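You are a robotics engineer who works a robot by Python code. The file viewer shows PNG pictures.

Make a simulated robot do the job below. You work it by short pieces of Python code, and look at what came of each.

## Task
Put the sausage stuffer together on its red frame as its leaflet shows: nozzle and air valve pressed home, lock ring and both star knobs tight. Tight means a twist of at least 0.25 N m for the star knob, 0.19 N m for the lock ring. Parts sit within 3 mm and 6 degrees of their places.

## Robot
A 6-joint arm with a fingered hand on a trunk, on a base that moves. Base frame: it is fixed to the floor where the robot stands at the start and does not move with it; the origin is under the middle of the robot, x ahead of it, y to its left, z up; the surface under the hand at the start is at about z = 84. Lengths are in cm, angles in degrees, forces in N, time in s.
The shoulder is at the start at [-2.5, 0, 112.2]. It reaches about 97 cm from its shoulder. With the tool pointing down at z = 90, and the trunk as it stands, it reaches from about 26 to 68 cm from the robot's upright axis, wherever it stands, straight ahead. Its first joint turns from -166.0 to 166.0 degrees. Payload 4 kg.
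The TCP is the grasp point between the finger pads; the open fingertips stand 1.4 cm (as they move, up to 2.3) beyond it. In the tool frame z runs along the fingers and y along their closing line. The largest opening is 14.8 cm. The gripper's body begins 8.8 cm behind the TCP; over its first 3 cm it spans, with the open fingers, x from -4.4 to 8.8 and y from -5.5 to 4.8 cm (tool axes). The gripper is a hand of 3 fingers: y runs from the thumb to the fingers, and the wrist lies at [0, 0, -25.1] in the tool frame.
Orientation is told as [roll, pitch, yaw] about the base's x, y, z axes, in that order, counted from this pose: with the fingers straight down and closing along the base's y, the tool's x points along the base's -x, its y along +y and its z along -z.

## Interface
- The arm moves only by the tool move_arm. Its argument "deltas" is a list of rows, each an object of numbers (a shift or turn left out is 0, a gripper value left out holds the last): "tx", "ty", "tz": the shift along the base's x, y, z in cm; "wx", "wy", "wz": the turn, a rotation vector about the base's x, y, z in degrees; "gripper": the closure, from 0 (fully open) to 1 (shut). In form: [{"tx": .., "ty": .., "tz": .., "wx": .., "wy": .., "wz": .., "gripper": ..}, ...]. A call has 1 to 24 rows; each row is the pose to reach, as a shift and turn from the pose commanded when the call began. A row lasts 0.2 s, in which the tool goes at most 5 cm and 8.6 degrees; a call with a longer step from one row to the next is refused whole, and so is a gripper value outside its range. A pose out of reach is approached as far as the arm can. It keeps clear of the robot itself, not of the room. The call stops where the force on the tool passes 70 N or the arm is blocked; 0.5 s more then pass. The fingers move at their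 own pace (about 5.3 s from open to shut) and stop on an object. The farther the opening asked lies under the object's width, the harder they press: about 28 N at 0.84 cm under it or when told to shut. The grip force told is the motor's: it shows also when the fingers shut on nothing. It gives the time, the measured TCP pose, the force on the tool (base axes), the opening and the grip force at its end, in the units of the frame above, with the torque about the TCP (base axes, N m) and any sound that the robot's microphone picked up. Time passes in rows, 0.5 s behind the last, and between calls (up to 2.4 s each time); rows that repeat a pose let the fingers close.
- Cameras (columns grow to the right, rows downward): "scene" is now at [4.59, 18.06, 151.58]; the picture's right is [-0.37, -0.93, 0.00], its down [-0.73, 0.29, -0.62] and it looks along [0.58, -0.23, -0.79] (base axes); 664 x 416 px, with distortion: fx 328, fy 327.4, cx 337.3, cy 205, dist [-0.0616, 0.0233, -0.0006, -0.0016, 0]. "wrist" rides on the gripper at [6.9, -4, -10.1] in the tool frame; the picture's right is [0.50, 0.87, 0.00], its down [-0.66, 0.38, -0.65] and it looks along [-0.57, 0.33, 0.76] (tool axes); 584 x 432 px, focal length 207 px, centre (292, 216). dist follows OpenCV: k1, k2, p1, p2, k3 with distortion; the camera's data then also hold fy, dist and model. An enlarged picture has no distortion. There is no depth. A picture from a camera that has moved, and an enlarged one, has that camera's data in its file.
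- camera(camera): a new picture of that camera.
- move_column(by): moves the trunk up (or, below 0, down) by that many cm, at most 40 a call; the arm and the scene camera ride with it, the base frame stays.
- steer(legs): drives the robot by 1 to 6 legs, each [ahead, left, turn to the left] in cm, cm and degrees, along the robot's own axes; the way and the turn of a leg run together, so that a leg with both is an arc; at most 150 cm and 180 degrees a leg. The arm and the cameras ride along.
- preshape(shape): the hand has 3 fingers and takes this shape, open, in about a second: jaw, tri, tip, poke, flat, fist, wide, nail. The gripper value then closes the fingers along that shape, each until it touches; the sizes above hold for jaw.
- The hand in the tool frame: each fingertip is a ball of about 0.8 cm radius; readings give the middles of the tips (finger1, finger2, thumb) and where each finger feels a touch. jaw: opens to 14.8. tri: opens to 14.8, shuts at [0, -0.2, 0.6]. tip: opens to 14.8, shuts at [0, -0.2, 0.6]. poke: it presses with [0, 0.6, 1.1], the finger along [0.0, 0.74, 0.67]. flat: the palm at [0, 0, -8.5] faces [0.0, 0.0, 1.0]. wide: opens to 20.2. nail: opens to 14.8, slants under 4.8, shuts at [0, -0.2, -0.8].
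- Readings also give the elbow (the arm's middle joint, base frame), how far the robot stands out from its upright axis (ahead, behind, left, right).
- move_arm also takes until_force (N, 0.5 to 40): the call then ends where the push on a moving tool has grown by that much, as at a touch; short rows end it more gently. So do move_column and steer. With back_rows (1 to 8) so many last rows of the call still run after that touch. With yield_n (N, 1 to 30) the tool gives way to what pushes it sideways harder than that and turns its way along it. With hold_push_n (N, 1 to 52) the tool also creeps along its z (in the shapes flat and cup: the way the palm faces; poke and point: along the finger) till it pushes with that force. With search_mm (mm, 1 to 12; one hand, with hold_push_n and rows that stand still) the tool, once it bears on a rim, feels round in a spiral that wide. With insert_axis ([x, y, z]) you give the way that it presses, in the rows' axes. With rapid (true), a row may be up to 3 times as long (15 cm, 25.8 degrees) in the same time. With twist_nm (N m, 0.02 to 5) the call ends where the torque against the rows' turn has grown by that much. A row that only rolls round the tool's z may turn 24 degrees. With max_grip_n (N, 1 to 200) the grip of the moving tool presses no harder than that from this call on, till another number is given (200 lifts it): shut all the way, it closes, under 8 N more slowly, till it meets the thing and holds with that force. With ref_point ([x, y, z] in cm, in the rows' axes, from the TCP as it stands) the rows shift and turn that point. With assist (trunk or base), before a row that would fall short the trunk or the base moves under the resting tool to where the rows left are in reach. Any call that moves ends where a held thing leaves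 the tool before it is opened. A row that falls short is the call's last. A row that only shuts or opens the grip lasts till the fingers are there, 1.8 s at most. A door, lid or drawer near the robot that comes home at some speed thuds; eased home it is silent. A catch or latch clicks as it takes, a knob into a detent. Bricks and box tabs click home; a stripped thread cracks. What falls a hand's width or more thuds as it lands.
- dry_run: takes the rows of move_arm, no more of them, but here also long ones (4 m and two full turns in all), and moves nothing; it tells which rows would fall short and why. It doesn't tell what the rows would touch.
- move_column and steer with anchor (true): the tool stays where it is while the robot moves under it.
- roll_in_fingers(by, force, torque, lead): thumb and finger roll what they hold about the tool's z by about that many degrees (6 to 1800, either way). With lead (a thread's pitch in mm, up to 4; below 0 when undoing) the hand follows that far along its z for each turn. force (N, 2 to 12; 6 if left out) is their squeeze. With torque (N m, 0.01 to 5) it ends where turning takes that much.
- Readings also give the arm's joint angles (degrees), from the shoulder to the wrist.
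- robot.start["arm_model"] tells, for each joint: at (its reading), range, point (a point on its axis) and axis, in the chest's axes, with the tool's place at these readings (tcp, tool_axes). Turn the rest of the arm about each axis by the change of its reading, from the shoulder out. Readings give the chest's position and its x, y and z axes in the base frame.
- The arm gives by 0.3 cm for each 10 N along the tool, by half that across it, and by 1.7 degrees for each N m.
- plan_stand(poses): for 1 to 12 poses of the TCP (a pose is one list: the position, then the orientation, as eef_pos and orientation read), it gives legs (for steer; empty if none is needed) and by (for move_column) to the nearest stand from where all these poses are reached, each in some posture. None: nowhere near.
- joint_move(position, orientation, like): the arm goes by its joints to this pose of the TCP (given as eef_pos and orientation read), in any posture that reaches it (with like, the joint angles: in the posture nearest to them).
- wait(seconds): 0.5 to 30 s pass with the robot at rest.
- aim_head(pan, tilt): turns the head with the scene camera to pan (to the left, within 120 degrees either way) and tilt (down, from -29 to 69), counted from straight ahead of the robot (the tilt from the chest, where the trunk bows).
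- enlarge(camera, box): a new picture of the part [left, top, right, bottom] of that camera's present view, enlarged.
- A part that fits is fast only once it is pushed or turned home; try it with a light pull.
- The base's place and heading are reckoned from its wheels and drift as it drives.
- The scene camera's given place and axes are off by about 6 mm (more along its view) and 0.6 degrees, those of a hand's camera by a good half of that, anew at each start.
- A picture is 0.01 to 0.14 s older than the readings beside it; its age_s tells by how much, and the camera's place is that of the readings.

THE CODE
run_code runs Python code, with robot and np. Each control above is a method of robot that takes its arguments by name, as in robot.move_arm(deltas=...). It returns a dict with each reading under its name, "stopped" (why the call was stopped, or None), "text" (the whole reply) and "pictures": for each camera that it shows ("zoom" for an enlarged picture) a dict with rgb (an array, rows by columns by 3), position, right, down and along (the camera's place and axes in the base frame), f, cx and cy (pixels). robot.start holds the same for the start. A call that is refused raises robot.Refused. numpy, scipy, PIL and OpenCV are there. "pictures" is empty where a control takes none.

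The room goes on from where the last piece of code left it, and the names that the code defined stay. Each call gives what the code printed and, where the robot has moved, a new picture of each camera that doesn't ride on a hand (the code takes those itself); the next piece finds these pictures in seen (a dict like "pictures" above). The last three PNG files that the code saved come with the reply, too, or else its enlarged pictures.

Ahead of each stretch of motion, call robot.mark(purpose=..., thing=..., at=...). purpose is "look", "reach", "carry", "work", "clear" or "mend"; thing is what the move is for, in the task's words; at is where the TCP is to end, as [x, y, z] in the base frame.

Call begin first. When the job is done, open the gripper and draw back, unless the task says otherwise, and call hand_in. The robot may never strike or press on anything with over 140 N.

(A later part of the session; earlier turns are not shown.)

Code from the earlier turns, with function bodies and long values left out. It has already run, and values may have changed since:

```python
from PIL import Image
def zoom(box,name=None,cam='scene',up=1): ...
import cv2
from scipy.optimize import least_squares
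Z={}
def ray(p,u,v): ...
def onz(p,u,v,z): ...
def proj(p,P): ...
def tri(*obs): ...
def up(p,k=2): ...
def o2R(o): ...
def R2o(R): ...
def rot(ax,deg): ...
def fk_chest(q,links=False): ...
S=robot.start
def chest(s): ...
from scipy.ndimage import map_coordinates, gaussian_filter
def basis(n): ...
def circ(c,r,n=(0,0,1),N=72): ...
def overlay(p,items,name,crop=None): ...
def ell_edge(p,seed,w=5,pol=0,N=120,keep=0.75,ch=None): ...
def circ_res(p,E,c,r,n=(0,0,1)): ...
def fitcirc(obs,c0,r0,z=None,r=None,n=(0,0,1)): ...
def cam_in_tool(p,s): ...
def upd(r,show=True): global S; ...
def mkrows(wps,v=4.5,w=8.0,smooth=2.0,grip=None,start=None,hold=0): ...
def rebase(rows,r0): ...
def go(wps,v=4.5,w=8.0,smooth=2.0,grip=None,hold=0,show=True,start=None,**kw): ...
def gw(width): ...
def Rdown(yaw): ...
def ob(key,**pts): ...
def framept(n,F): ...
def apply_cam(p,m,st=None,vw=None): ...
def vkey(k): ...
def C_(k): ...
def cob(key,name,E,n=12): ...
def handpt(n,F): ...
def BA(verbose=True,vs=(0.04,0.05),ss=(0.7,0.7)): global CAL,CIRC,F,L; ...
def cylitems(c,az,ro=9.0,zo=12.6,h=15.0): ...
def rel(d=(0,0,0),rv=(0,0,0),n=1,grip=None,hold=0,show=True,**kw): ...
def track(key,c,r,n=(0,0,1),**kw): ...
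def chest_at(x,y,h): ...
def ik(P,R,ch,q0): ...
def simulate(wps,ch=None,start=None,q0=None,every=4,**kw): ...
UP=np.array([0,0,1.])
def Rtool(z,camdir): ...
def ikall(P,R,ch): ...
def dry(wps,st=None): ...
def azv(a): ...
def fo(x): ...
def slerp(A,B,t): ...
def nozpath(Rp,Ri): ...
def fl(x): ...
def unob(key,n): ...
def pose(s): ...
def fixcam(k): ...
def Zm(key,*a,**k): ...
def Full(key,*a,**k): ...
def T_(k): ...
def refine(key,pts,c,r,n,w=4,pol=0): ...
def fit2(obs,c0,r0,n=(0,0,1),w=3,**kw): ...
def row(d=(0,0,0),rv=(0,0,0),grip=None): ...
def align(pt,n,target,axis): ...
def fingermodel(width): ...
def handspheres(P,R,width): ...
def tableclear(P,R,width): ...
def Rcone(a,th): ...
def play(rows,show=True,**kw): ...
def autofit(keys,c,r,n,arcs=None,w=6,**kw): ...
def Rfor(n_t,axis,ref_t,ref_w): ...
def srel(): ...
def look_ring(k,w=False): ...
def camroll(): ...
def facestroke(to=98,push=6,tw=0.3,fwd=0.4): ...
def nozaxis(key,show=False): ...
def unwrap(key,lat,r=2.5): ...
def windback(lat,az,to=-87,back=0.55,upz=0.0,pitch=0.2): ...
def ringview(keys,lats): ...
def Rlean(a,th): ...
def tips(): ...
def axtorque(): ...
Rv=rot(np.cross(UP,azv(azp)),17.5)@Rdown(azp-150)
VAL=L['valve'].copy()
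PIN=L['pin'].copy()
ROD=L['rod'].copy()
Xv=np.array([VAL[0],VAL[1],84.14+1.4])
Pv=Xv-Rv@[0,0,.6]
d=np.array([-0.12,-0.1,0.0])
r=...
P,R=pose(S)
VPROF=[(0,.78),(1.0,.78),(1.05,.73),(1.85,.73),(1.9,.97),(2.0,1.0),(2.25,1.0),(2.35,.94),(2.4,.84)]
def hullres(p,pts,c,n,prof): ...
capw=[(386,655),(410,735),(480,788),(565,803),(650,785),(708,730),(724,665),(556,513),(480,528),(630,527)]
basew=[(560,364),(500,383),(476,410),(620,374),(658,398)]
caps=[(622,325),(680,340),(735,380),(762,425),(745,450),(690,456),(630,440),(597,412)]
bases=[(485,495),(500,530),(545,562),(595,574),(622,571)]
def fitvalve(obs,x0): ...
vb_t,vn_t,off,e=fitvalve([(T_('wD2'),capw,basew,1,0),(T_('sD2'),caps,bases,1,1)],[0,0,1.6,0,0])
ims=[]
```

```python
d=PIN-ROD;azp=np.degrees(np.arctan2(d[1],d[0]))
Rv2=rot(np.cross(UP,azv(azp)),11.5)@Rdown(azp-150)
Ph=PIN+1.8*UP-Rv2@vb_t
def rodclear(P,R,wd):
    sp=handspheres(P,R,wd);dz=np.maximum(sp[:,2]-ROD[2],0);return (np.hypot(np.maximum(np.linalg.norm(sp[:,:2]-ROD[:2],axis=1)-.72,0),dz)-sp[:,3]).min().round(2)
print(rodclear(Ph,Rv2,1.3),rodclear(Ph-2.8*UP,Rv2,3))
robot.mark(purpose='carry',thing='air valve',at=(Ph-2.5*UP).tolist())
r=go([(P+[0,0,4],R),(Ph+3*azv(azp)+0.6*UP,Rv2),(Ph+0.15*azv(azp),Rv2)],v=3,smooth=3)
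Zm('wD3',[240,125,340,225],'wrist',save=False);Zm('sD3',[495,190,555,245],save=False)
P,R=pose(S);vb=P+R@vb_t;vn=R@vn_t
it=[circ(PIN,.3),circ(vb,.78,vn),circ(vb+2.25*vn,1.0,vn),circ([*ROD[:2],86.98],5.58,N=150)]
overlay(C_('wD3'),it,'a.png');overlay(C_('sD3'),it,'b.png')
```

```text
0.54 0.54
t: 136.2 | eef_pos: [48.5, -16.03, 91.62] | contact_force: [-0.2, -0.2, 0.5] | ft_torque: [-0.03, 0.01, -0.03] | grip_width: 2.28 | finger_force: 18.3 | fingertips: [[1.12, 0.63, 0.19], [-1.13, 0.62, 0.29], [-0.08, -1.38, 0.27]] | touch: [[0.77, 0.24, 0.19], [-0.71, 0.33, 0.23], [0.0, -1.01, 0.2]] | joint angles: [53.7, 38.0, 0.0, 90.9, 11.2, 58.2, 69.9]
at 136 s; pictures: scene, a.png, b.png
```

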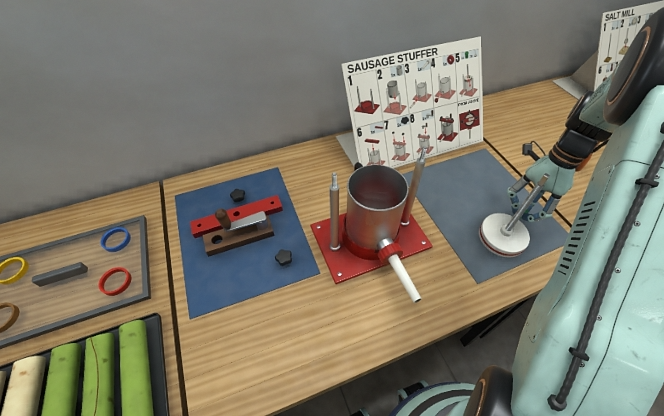

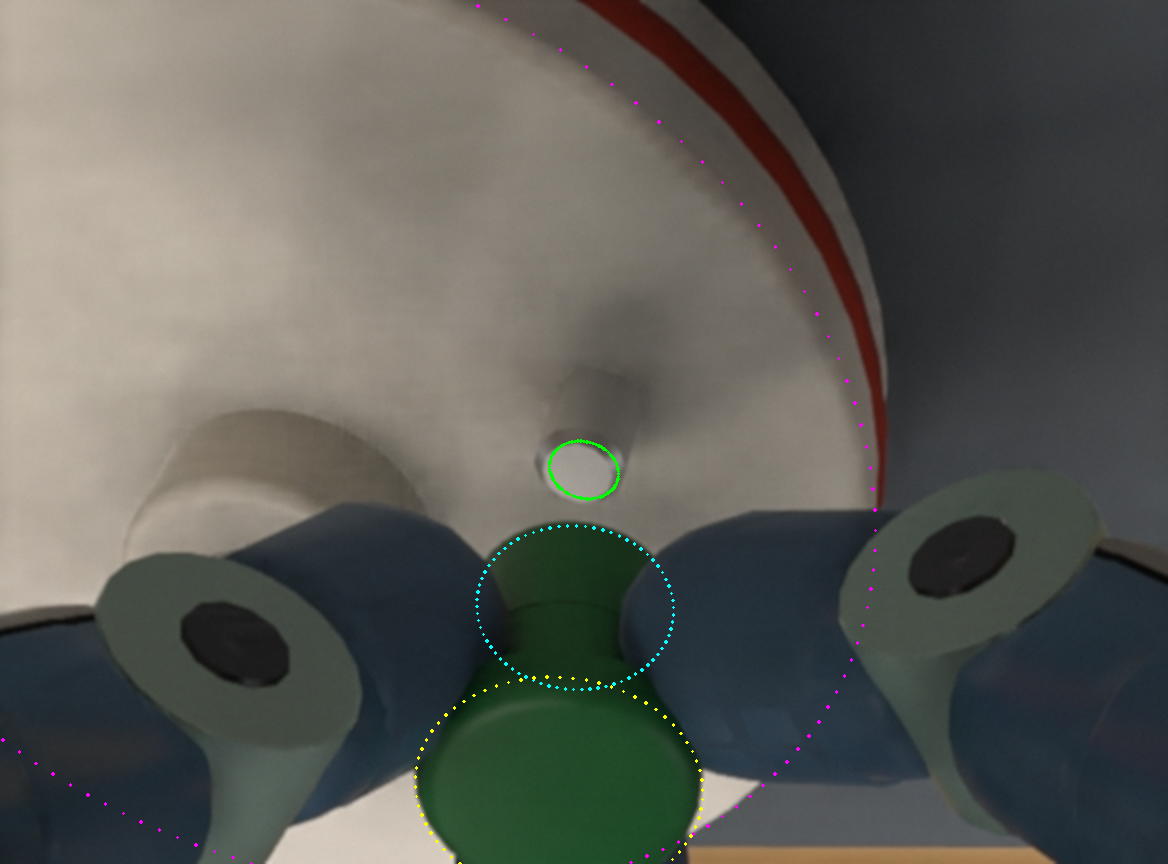

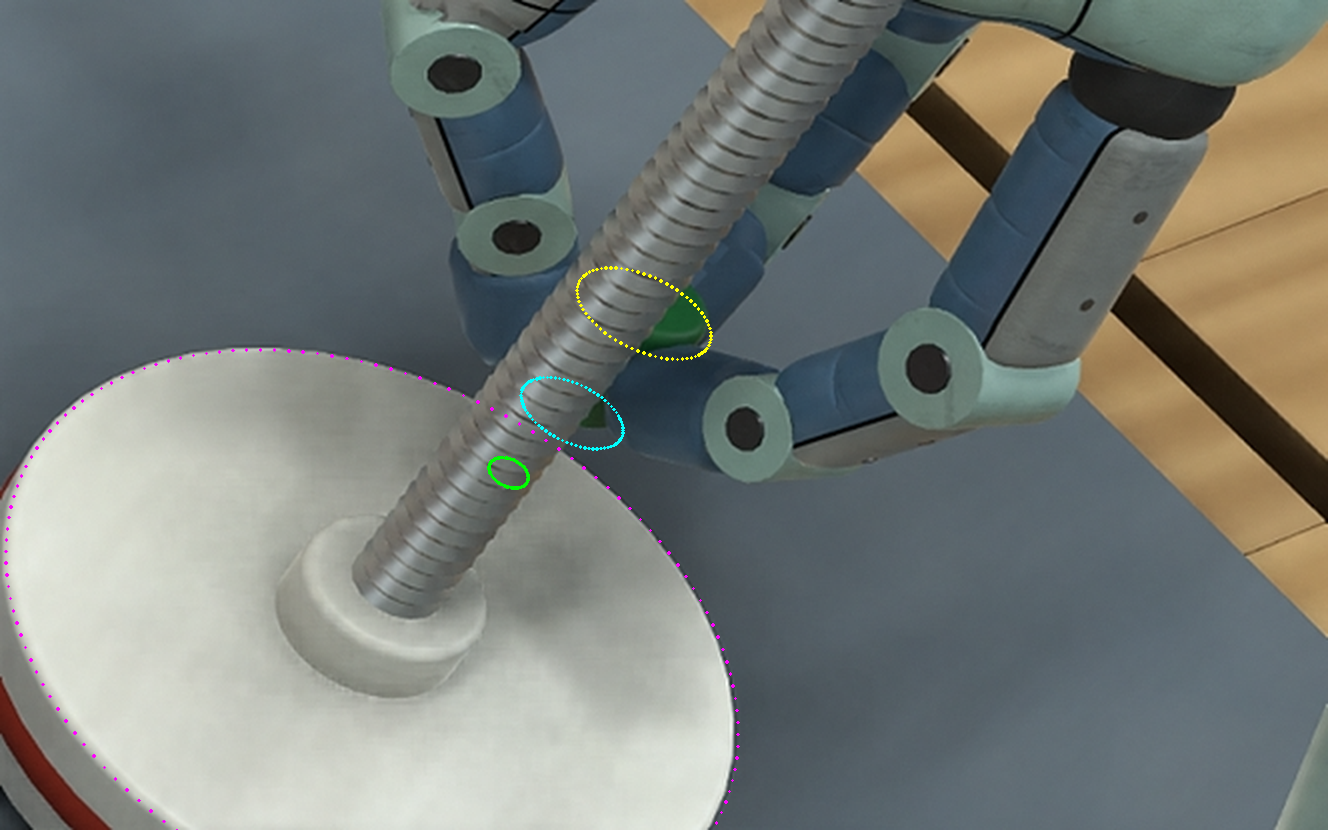

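```python
for wk,wuv,sk,suv in (('wD3',(236,644),'sD3',(516,236)),('wD2',(168,501),'sD2',(514,286))):
    o,d=ray(T_(wk),*wuv);X=o+d*(0.84-o[0])/d[0];Y=X*[-1,1,1];o2,d2=ray(T_(sk),*suv)
    print(X,proj(T_(sk),Y),suv,o2+d2*(-0.84-o2[0])/d2[0])
ob('wD3',pin=(579,472));
pin2=onz(C_('wD3'),579,472,PIN[2]);print('pin',pin2-PIN,tri((C_('wD3'),579,472),(C_('wD0a'),620,311),(C_('s_valve'),129,400),(C_('wA_right'),589,276)))
Ep=np.array([(480,17),(560,66),(640,126),(720,205),(790,300),(840,395),(862,480),(740,798),(700,826)],float)
print('piston by wrist',fitcirc([(C_('wD3'),Ep)],[47.8,-12,87],5.45,z=87.05))
for uv in (np.array([(700,0),(760,62),(820,150),(865,250),(886,350)],float),): print(circ_res(C_('wD3'),uv,np.array([47.81,-12.0,84.3]),5.6))
# size of the valve from the picture where it stood on the mat
def f(x):
    pr=[(h*x[3],r*x[2]) for h,r in VPROF];c=np.array([x[0],x[1],84.14]);pb=[(h,r*x[4]) for h,r in VPROF[:2]]
    return np.r_[hullres(C_('wD1'),[(408,635),(440,550),(540,517),(680,570),(733,670),(700,750),(610,779),(470,740)],c,UP,pr[4:]),hullres(C_('wD1'),[(550,380),(630,341),(720,370),(766,450)],c,UP,pb),(x[:2]-VAL[:2])/.06]
s=least_squares(f,[*VAL[:2],1,1,1],x_scale=.1);print(s.x,s.fun.round(1))
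def f(x):
    pr=[(h*x[3],r*x[2]) for h,r in VPROF];c=np.array([x[0],x[1],84.14]);pb=[(h,r*x[4]) for h,r in VPROF[:2]]
    return np.r_[hullres(C_('s_valve'),[(901,305),(925,260),(975,244),(1035,265),(1062,315),(1040,362),(990,374),(930,355)],c,UP,pr[4:]),hullres(C_('s_valve'),[(886,405),(905,440),(950,457),(1000,443),(1012,415)],c,UP,pb)]
s=least_squares(f,[*VAL[:2],1,1,1],x_scale=.1);print(s.x,s.fun.round(1))
```

```text
[ 0.84  -2.677 -1.465] [[517.727 241.99 ]] (516, 236) [-0.84  -2.758 -1.565]
[ 0.84  -2.712 -1.468] [[514.54  295.075]] (514, 286) [-0.84  -2.777 -1.564]
pin [-0.006  0.048  0.   ] (array([ 48.483, -15.427,  88.059]), [0.04, 0.01, 0.01, 0.04])
piston by wrist (array([ 47.864, -11.965,  87.05 ,   5.527]), 0.016262911898356602)
[-0.135 -0.13  -0.132 -0.108 -0.073]
[ 46.853 -27.021   0.999   0.977   0.996] [-0.8  3.6 -0.6 -2.5 -0.1  0.1 -3.2  2.3 -2.5 -0.7  0.9  2.3  0.6  0. ]
[ 46.888 -27.193   0.976   0.959   1.019] [ 2.2 -0.8 -0.3 -0.3 -0.1  1.5 -2.3 -0.7 -0.6  0.6 -0.4  0.9 -0.4]
at 136 s; pictures: none, as the robot has not moved
```

```python
VPROF=[(h*0.968,r*(0.987 if r>.8 else 1.005)) for h,r in VPROF]
ps=dict(T_('sD2'));ps['cx']-=0.5;ps['cy']-=9
for base in (bases,[]):
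    def f(x):
        n=np.array([x[3],x[4],-1]);n/=np.linalg.norm(n)
        return np.r_[hullres(T_('wD2'),capw,x[:3],n,VPROF[4:])/2,hullres(T_('wD2'),basew,x[:3],n,VPROF[:2])/2,hullres(ps,caps,x[:3],n,VPROF[4:]),hullres(ps,base,x[:3],n,VPROF[:2]) if base else []]
    s=least_squares(f,[0,0,1.6,0,0],x_scale=.1);print(s.x,s.fun.round(0))
    if base: vb_t=s.x[:3].copy();vn_t=np.r_[s.x[3:],-1];vn_t/=np.linalg.norm(vn_t)
P,R=pose(S);vb=P+R@vb_t;print(vb,R@vn_t,pin2-vb)
```

```text
[ 0.037 -0.062  1.665  0.012 -0.033] [ 0.  0. -1. -1.  0. -1. -1. -2. -3. -2.  1. -0. -3.  1.  1. -1. -0. -4. -1. -1. -5.  2. -3. -1.  1.  2. -2.  0.]
[ 0.04  -0.063  1.663  0.011 -0.032] [ 0.  0. -1. -1.  0. -1. -1. -2. -2. -2.  1. -0. -3.  1.  1. -1. -0. -4. -1. -1. -5.  2. -3.]
[ 48.472 -15.679  89.968] [ 0.071 -0.183  0.981] [ 0.018  0.291 -1.92 ]
at 136 s; pictures: none, as the robot has not moved
```

```python
e=np.array([0.02,0.28,0])
rows=[row(e-z*UP) for z in (0.5,1.0,1.4,1.7,1.9,2.05,2.2,2.35,2.5)]
r=upd(robot.move_arm(deltas=rows,until_force=2.5))
P,R=pose(S);vb=P+R@vb_t;vn=R@vn_t;print(vb-pin2)
def lookvalve(k):
    P,R=pose(S);vb=P+R@vb_t;vn=R@vn_t
    Zm('w'+k,[240,135,340,235],'wrist',save=False);Zm('s'+k,[480,165,570,260],save=False)
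    it=[circ(pin2-1.05*UP,.785),circ(vb,.785,vn),circ(vb+2.18*vn,.987,vn),circ([*ROD[:2],86.98],5.58,N=150),[ROD]]
    overlay(C_('w'+k),it,'a.png',crop=(200,100,1000,800));overlay(C_('s'+k),it[3:],'b.png',crop=(230,0,1100,830))
lookvalve('D4')
```

```text
t: 138.4 | eef_pos: [48.6, -15.78, 89.6] | contact_force: [-0.9, 0.1, 0.0] | ft_torque: [0.01, 0.02, 0.02] | grip_width: 2.27 | finger_force: 17.7 | fingertips: [[1.12, 0.63, 0.19], [-1.13, 0.62, 0.29], [-0.08, -1.38, 0.27]] | touch: [[0.7, 0.33, 0.3], [-0.7, 0.24, 0.21], [0.04, -0.93, 0.23]] | joint angles: [53.2, 39.7, 0.0, 91.4, 11.6, 55.9, 69.8] | stopped in row 9: the force on the tool changed by as much as was asked; the commanded pose now lies on the row's line, as far along as the tool got
[ 0.142 -0.072 -0.06 ]
at 138 s; pictures: scene, a.png, b.png
```

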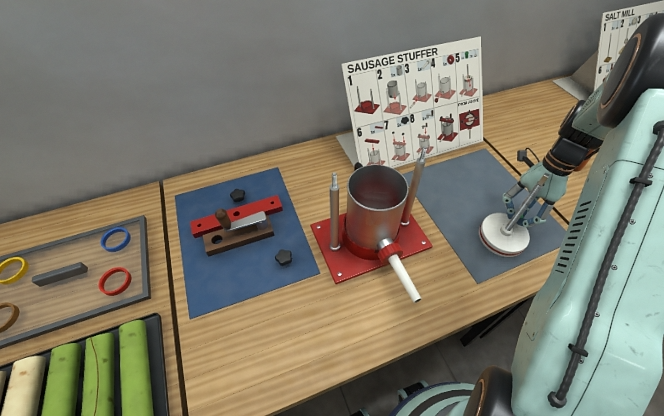

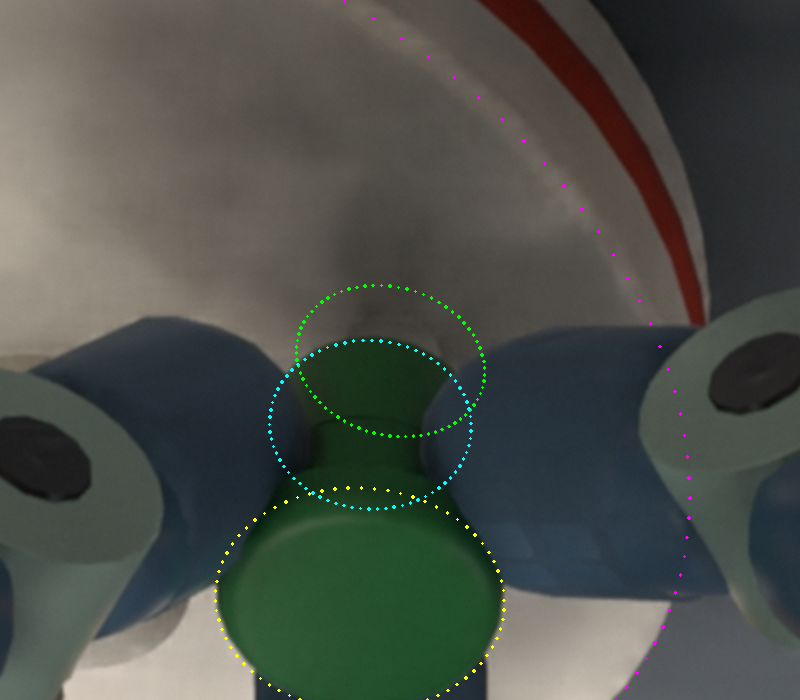

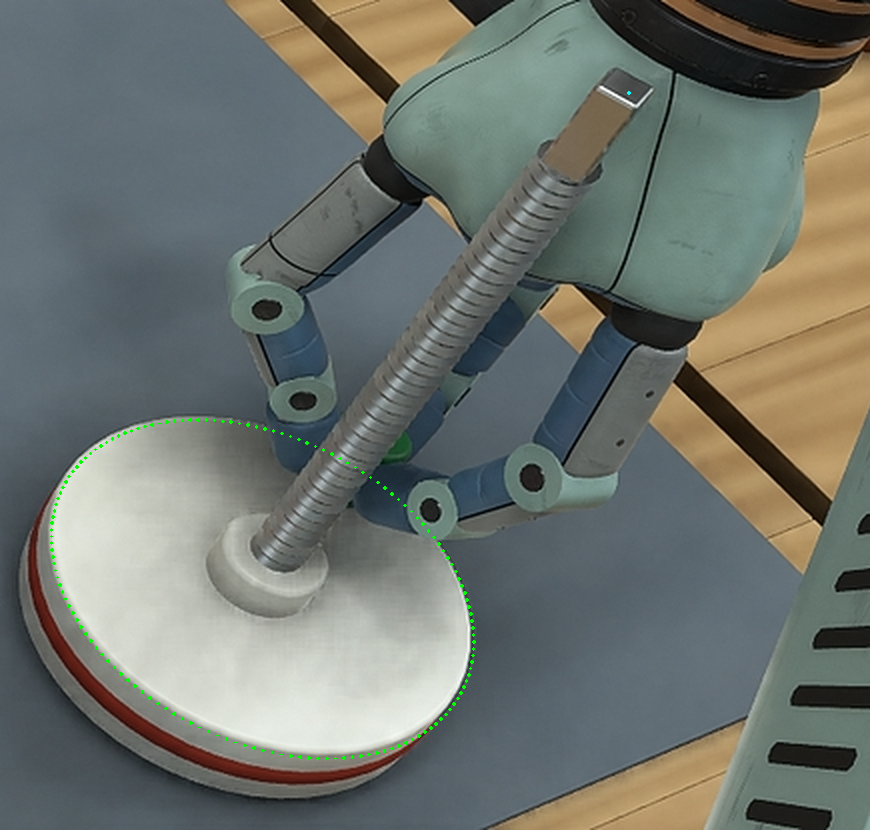

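```python
def enh(k,crop,lo=None,hi=None,k2=2):
    a=gaussian_filter(Z[k]['rgb'][crop[1]:crop[3],crop[0]:crop[2]].astype(float),(1.5,1.5,0));lo=np.percentile(a,lo or 1);hi=np.percentile(a,hi or 99)
    return cv2.resize(np.clip((a-lo)/(hi-lo)*255,0,255).astype('u1'),None,fx=k2,fy=k2,interpolation=cv2.INTER_CUBIC)
Image.fromarray(np.hstack([enh('wD3',(450,320,750,620),20),enh('wD4',(450,320,750,620),20)])).save('a.png')
Zm('wD4b',[140,90,370,270],'wrist',save=False)
overlay(C_('wD4b'),[circ([47.86,-11.965,87.05],5.527,N=150),circ([47.86,-11.965,84.3],5.45,N=150),circ([47.86,-11.965,87.05],1.35)],'b.png')
for k in ('wD3','wD4'): print(k,(proj(C_(k),[pin2,pin2-1.0*UP,pin2-1.0*UP+0.39*azv(-19)])-[450,320])*2)
print(S['eef_pos'],pose(S)[0],Z['wD4']['raw']-Z['wD4']['position'],Z['wD3']['raw']-Z['wD3']['position'])
```

```text
wD3 [[258.    304.   ]
 [297.794 170.674]
 [296.737  95.789]]
wD4 [[233.403 455.66 ]
 [277.861 295.463]
 [276.324 219.536]]
[48.6, -15.78, 89.6] [ 48.623 -15.799  89.62 ] [-0.044 -0.068 -0.075] [-0.05   0.105 -0.13 ]
at 138 s; pictures: a.png, b.png
```

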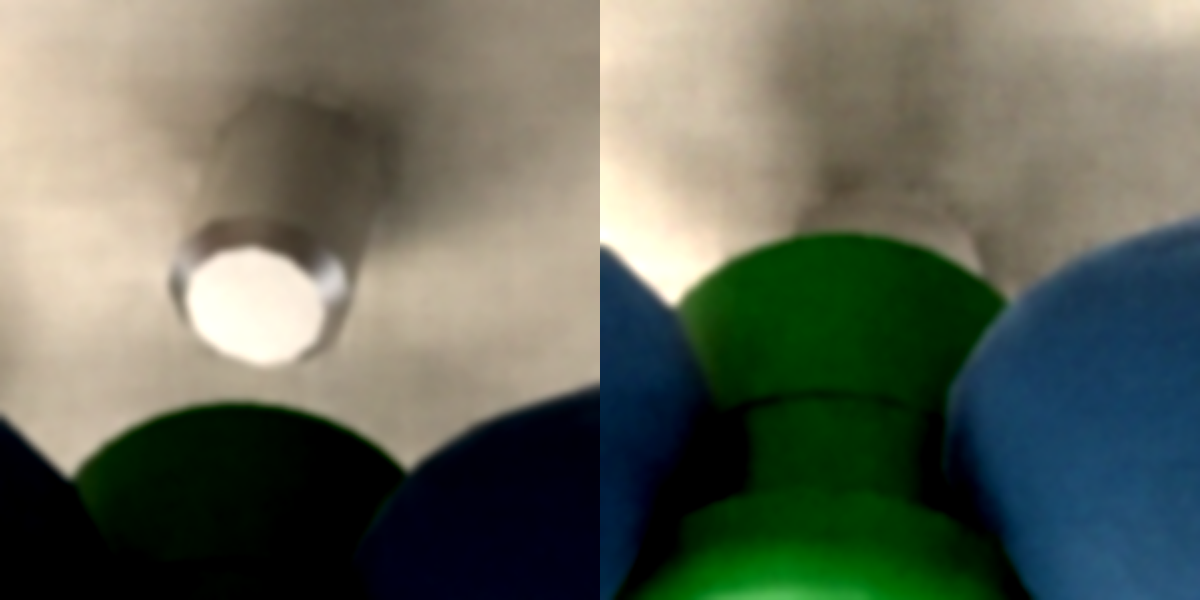

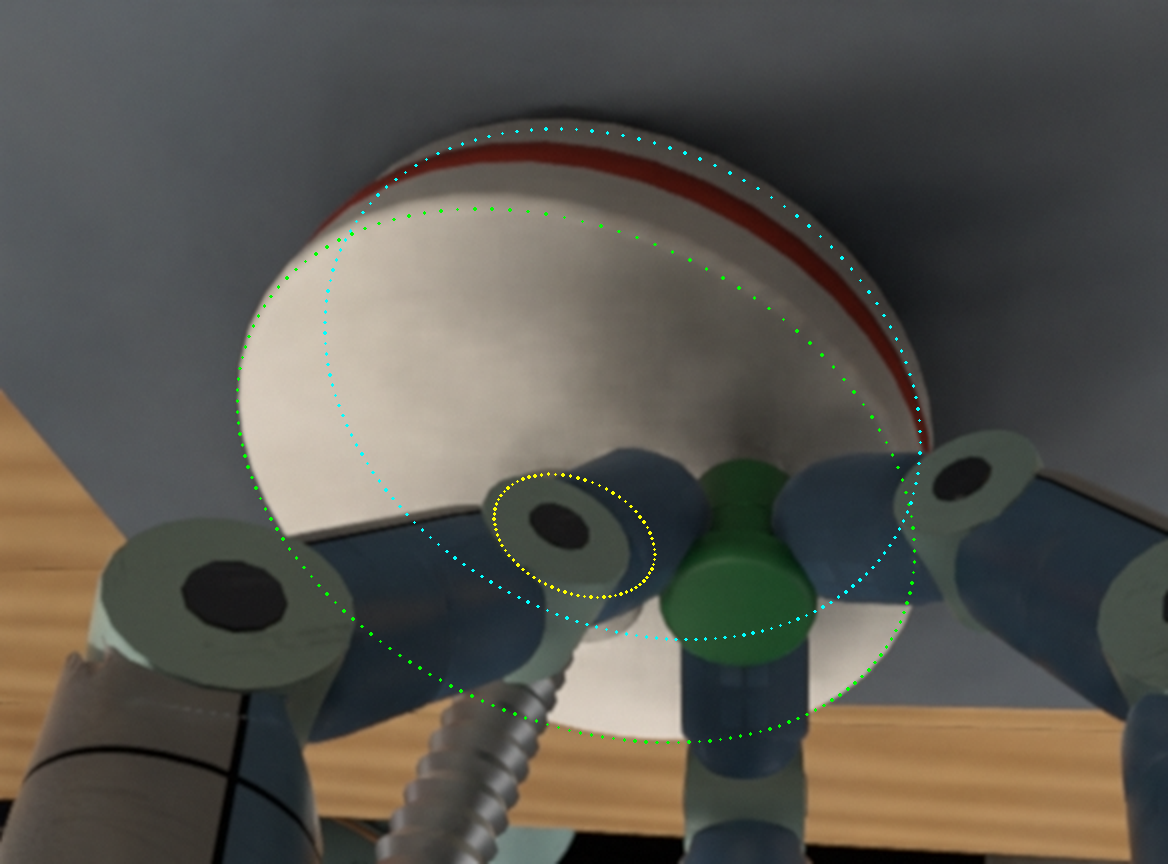

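```python
robot.mark(purpose='work',thing='air valve',at=(pose(S)[0]-0.9*UP).tolist())
rows=[row(-z*UP) for z in (0.15,0.3,0.45,0.6,0.6,0.6)]
r=upd(robot.move_arm(deltas=rows,until_force=9))
P,R=pose(S);print(P+R@vb_t-pin2)
lookvalve('D5')
```

```text
t: 139.9 | eef_pos: [48.8, -15.78, 89.37] | contact_force: [-0.7, 1.1, 6.8] | mean force: [-0.84, 1.18, 6.28] | ft_torque: [-0.01, 0.02, -0.01] | grip_width: 2.29 | finger_force: 19.0 | fingertips: [[1.12, 0.63, 0.19], [-1.11, 0.55, 0.21], [-0.08, -1.38, 0.27]] | touch: [[0.64, 0.26, 0.19], [-0.7, 0.31, 0.19], [-0.05, -0.89, 0.21]] | joint angles: [53.2, 40.1, 0.0, 91.3, 11.7, 55.5, 69.6]
[ 0.24  -0.079 -0.334]
at 140 s; pictures: scene, a.png, b.png
```

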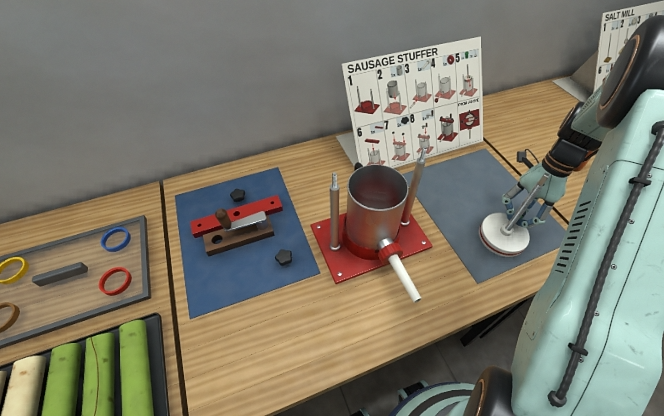

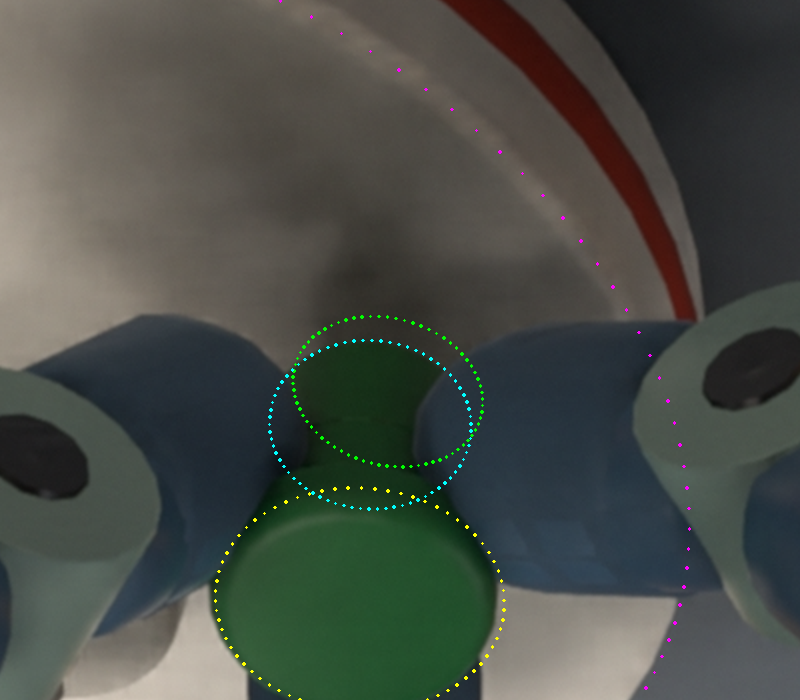

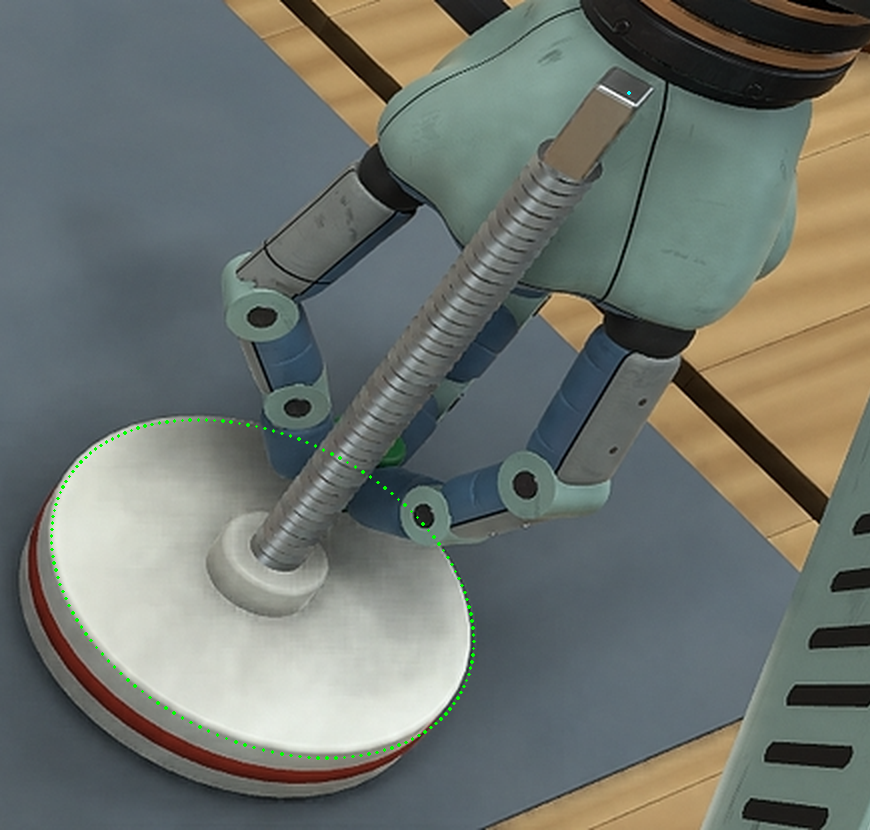

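```python
P,R=pose(S);tax=np.cross(UP,azv(azp))
rows=[row(np.array([-0.1,0.08,0])-z*UP,-1.0*tax) for z in (0.0,0.15,0.3,0.45,0.6,0.6,0.6)]
r=upd(robot.move_arm(deltas=rows,until_force=8,ref_point=(R@vb_t).tolist()))
P,R=pose(S);print(P+R@vb_t-pin2,rodclear(P,R,1.3))
lookvalve('D6')
```

```text
t: 141.6 | eef_pos: [48.47, -15.5, 88.76] | contact_force: [2.1, -0.3, 9.7] | mean force: [2.17, -0.63, 9.15] | ft_torque: [-0.01, -0.05, -0.02] | grip_width: 2.4 | finger_force: 17.7 | fingertips: [[1.12, 0.63, 0.19], [-0.99, 0.47, 0.19], [-0.08, -1.38, 0.27]] | touch: [[0.72, 0.28, 0.18], [-0.62, 0.31, 0.18], [0.04, -0.97, 0.21]] | joint angles: [53.2, 39.6, 0.0, 93.2, 11.9, 52.9, 69.3] | heard: snap
[-0.015  0.107 -0.894] 0.03
at 142 s; pictures: scene, a.png, b.png
```

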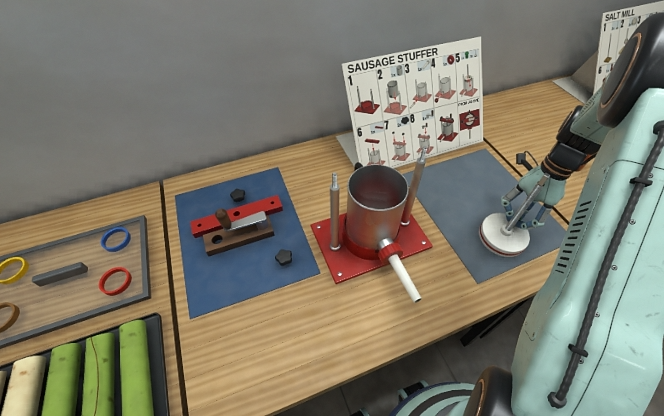

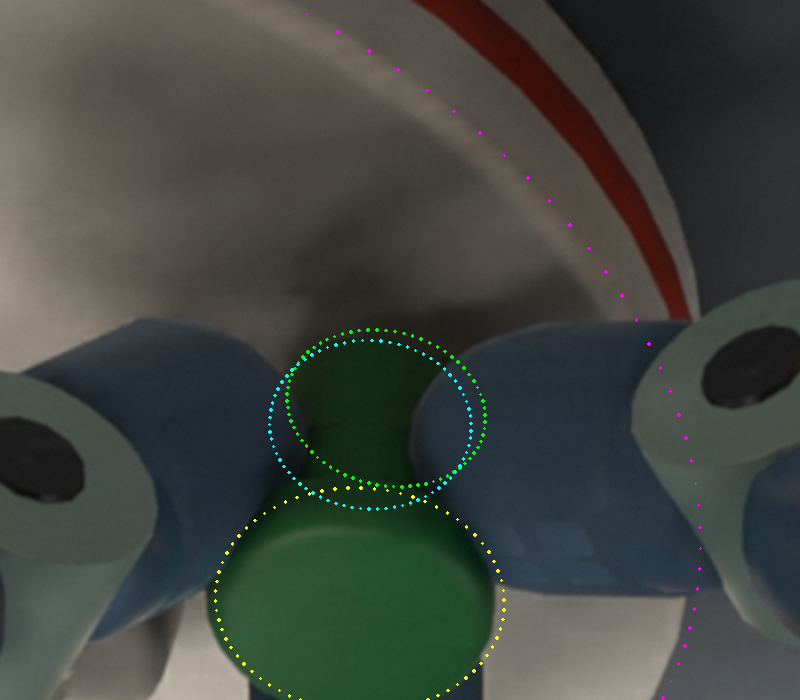

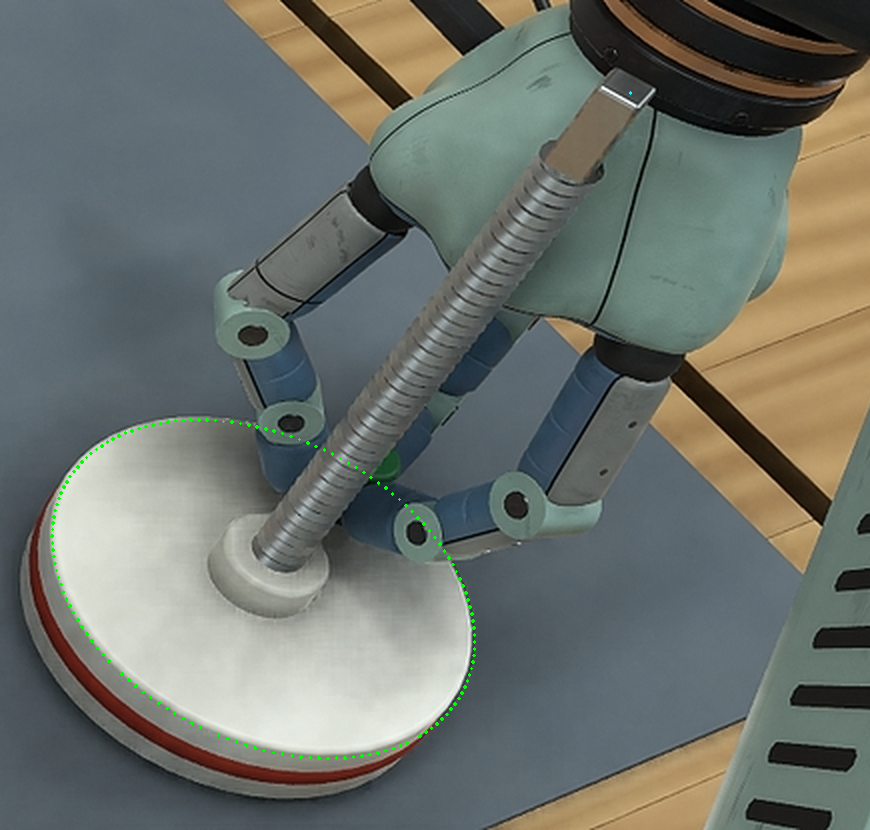

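```python
P,R=pose(S)
r=upd(robot.move_arm(deltas=[row([0.04,-0.03,-0.14]),row([0.04,-0.03,-0.14])]))
robot.mark(purpose='clear',thing='air valve',at=(P+4*UP+azv(azp)).tolist())
rp=(R@vb_t).tolist()
rows=[row([0,-0.03,0.25],1.0*tax,grip=gw(3.1)),row([0,-0.03,0.5],1.0*tax),row([0,-0.03,0.6],1.0*tax),row([0,0,1.3],1.5*tax),row([0,0,2.8],1.5*tax),row(1.0*azv(azp)+5*UP,1.5*tax)]
r=upd(robot.move_arm(deltas=rows,ref_point=rp))
Zm('wD7',[235,105,345,205],'wrist');Zm('wD7b',[140,60,370,270],'wrist',save=False);Zm('sD7',[480,165,570,260])
```

```text
t: 142.0 | eef_pos: [48.47, -15.49, 88.72] | contact_force: [2.3, -0.1, 8.1] | ft_torque: [-0.01, -0.06, -0.01] | grip_width: 2.4 | finger_force: 17.9 | fingertips: [[1.12, 0.63, 0.19], [-0.99, 0.47, 0.19], [-0.08, -1.38, 0.27]] | touch: [[0.74, 0.25, 0.22], [-0.54, 0.3, 0.25], [-0.01, -1.08, 0.22]] | joint angles: [53.2, 39.7, 0.0, 93.2, 11.9, 52.8, 69.3]
t: 143.7 | eef_pos: [48.97, -16.68, 93.51] | contact_force: [-0.6, -0.6, 0.5] | ft_torque: [-0.01, 0.0, -0.01] | grip_width: 2.93 | finger_force: 0.0 | fingertips: [[1.97, 0.97, 0.51], [-1.87, 1.03, 0.66], [-0.02, -2.2, 0.5]] | joint angles: [54.0, 37.5, 0.0, 88.3, 11.1, 61.2, 70.1]
at 144 s; pictures: scene, wD7.png, sD7.png
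```

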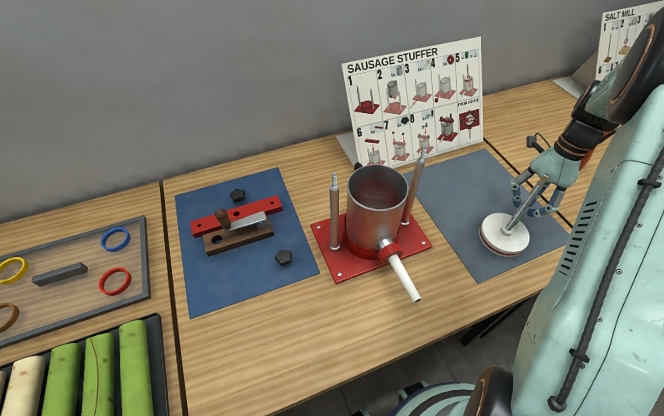

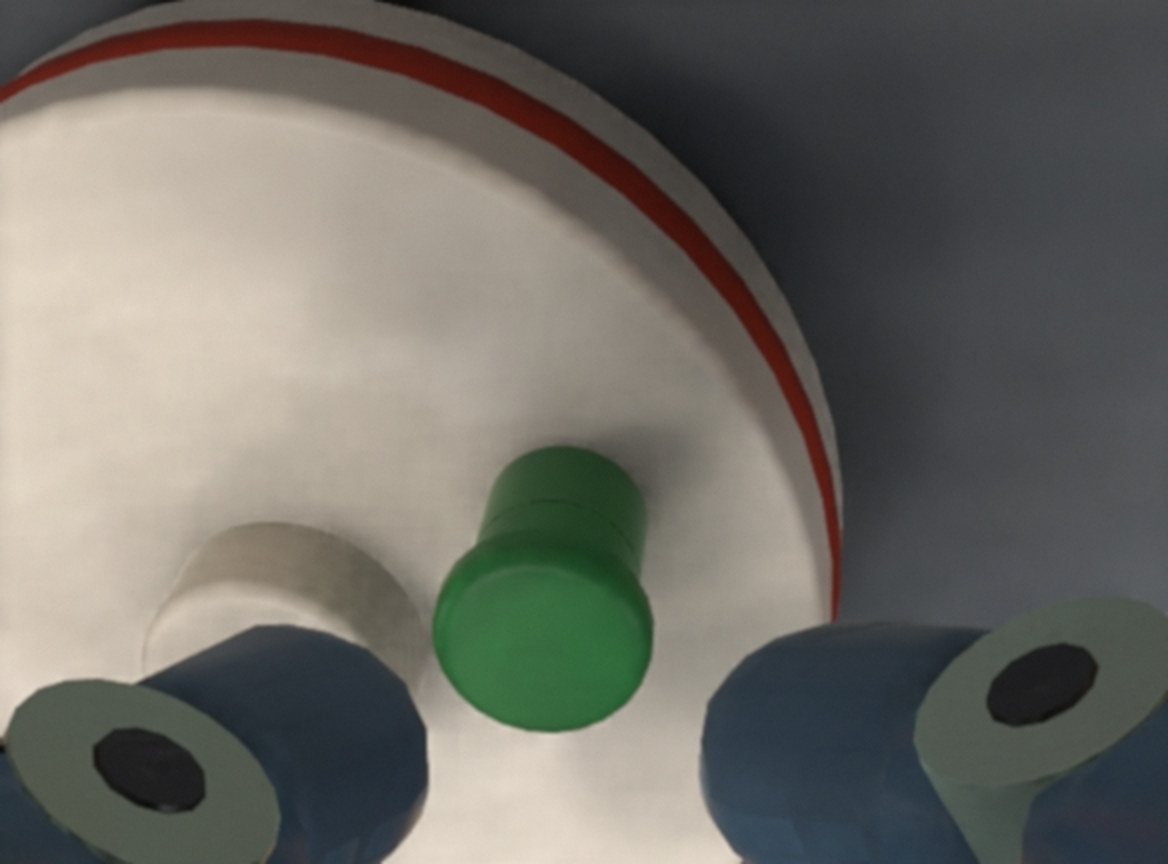

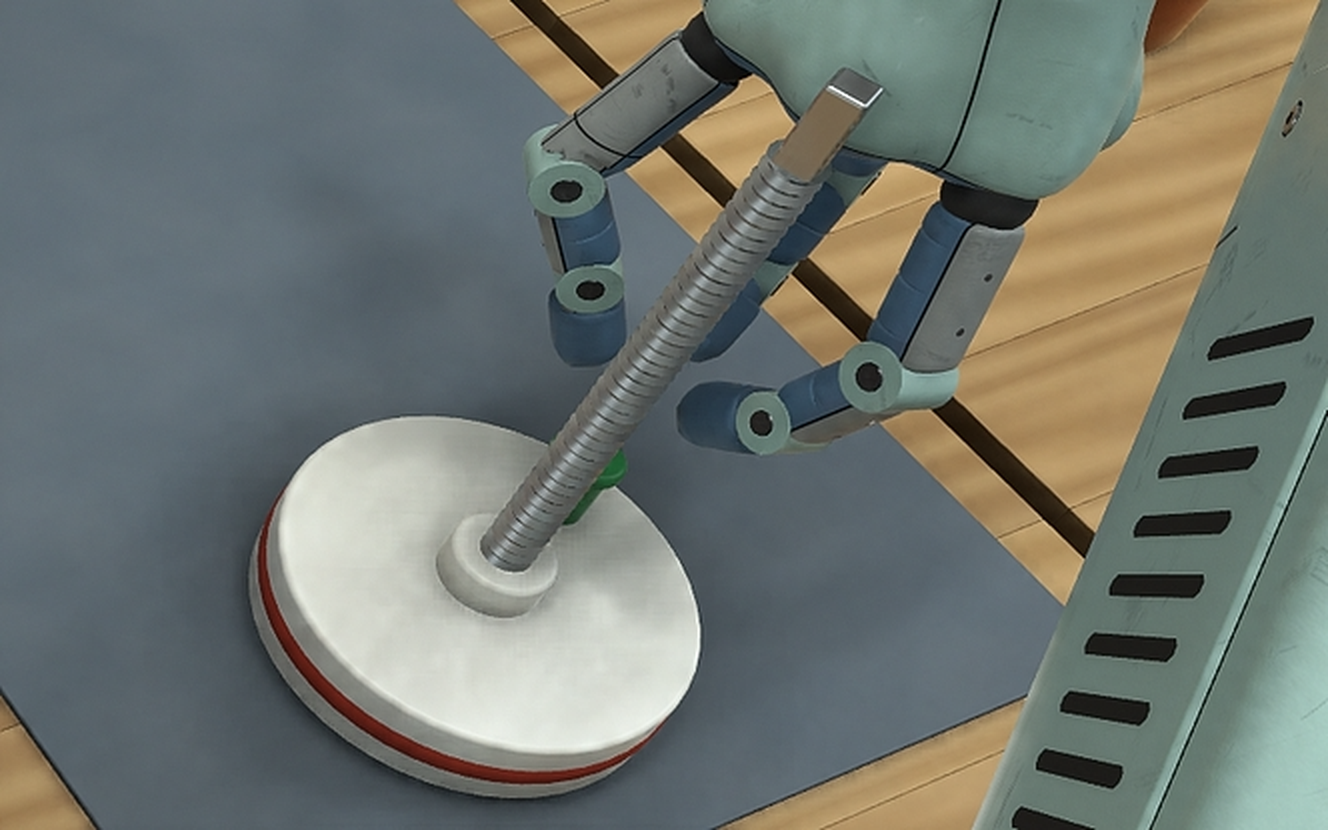

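```python
def green_edges(key,box):
    a=Z[key]['rgb'].astype(float);g=gaussian_filter((a[...,1]-0.5*(a[...,0]+a[...,2]))/(a.sum(2)/3+15),1.2)
    m=np.zeros(g.shape,'u1');sub=g[box[1]:box[3],box[0]:box[2]];m[box[1]:box[3],box[0]:box[2]]=sub>0.4*np.percentile(sub,95)
    c=max(cv2.findContours(m,cv2.RETR_EXTERNAL,cv2.CHAIN_APPROX_NONE)[0],key=len)[:,0].astype(float);d=c-c.mean(0)
    return c+0.5+0.5*d/np.linalg.norm(d,axis=1)[:,None]
def fitvalve_w(obs,c0):
    def f(x):
        n=np.array([x[3],x[4],1]);n/=np.linalg.norm(n)
        return np.concatenate([np.minimum(hullres(p,E,x[:3],n,VPROF[4:]),hullres(p,E,x[:3],n,VPROF[:4])) for p,E in obs])
    s=least_squares(f,[*c0,0,0],x_scale=.1,loss='soft_l1',f_scale=2);return s.x[:3],np.degrees(s.x[3:]),np.abs(s.fun).mean()
E=green_edges('wD7',(400,420,690,760))[::12]
print(fitvalve_w([(C_('wD7'),E)],pin2-UP))
E0=green_edges('wD1',(380,320,790,800))[::16]
print('on the mat',fitvalve_w([(C_('wD1'),E0)],[*VAL[:2],84.14]))
b=np.array([*pin2[:2],87.1]);it=[circ(b,.785),circ(b+2.18*UP,.987),circ([47.83,-12,87.1],1.35),circ([47.83,-12,86.98],5.58,N=150),]
overlay(C_('wD7'),it,'a.png',crop=(100,300,900,800))
```

```text
(array([ 48.546, -15.264,  87.024]), array([ 1.404, -5.115]), np.float64(1.5409029308205233))
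on the mat (array([ 46.823, -26.996,  84.135]), array([ 0.237, -0.061]), np.float64(0.835532438615816))
at 144 s; pictures: a.png
```

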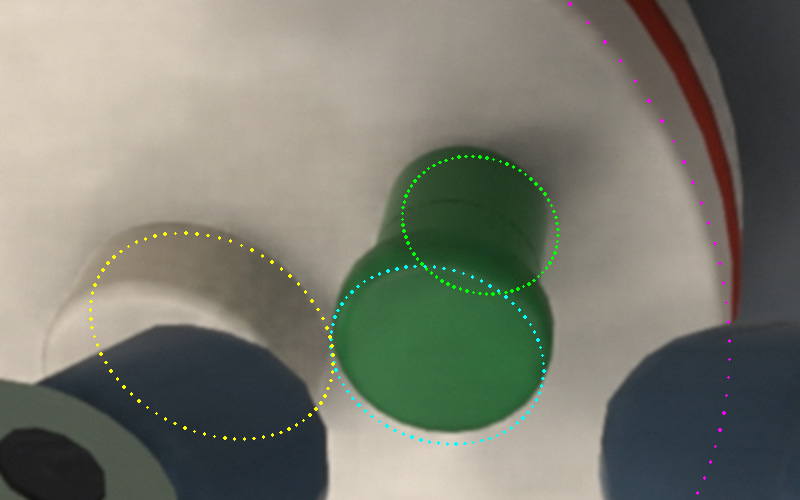

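```python
def subpix(key,E,w=4,sig=1.2):
    a=Z[key]['rgb'].astype(float);g=gaussian_filter(a@[.3,.59,.11],sig);g2=gaussian_filter(a[...,1]-0.5*(a[...,0]+a[...,2]),sig)
    Es=np.c_[gaussian_filter(E[:,0],6,mode='wrap'),gaussian_filter(E[:,1],6,mode='wrap')];t=np.roll(Es,-1,0)-np.roll(Es,1,0);n=np.c_[t[:,1],-t[:,0]];n/=np.linalg.norm(n,axis=1)[:,None]
    s=np.arange(-w,w+.01,.2);X=Es[:,None]-.5+s[None,:,None]*n[:,None];ag=gaussian_filter(a,(sig,sig,0))
    v=np.stack([map_coordinates(ag[...,j],[X[...,1],X[...,0]],order=3) for j in range(3)]);dv=np.linalg.norm(np.gradient(v,axis=2),axis=0)
    k=dv.argmax(1);return (X[np.arange(len(k)),k]+.5)[(k>0)&(k<len(s)-1)]
outs=[]
for i,b in enumerate(([255,145,325,200],[250,142,322,197],[258,148,332,204])):
    Zm('wv%d'%i,b,'wrist',save=(i==0));outs.append(subpix('wv%d'%i,green_edges('wv%d'%i,(250,100,950,800)))[::14])
E0=subpix('wD1',green_edges('wD1',(380,320,790,800)))[::14]
Es0=subpix('s_valve',green_edges('s_valve',(860,220,1090,480)))[::12]
def prof(x):
    rb,rc,h0,h1,c0,c1=x
    cap=[(h0+c0*(1-np.cos(t)),rc-c0*(1-np.sin(t))) for t in np.linspace(0,np.pi/2,4)]+[(h1-c1*(1-np.sin(t)),rc-c1*(1-np.cos(t))) for t in np.linspace(0,np.pi/2,5)]
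    return cap,[(0,rb),(1.0,rb)]
def vres(p,E,c,n,pr): return np.minimum(hullres(p,E,c,n,pr[0]),hullres(p,E,c,n,pr[1]))
for j in range(3):
    def f(x):
        pr=prof(x[:6]);n=np.array([x[9],x[10],1]);n/=np.linalg.norm(n)
        return np.r_[vres(C_('wv%d'%j),outs[j],x[6:9],n,pr),vres(C_('wD1'),E0,x[11:14],UP,pr),vres(C_('s_valve'),Es0,np.r_[x[14:16],84.14],UP,pr),(x[13]-84.14)/.06,(x[8]-87.12)/.08]
    s=least_squares(f,[.785,.987,1.8,2.32,.1,.2,48.5,-15.3,87.1,.02,-.08,46.82,-27,84.14,46.9,-27.2],x_scale=.1,loss='soft_l1',f_scale=1)
    print(s.x[:9],np.degrees(s.x[9:11]),np.degrees(np.hypot(*s.x[9:11])).round(2),np.median(np.abs(s.fun)).round(2))
VP2=prof(s.x[:6])
```

```text
[  0.785   0.998   1.887   2.327   0.      0.245  48.664 -15.356  87.2  ] [ 0.649 -4.489] 4.54 0.58
[  0.786   0.999   1.886   2.32    0.      0.237  48.67  -15.344  87.202] [ 0.44  -4.831] 4.85 0.55
[  0.785   0.998   1.888   2.335   0.      0.255  48.659 -15.35   87.19 ] [ 0.585 -4.54 ] 4.58 0.62
at 144 s; pictures: wv0.png
```

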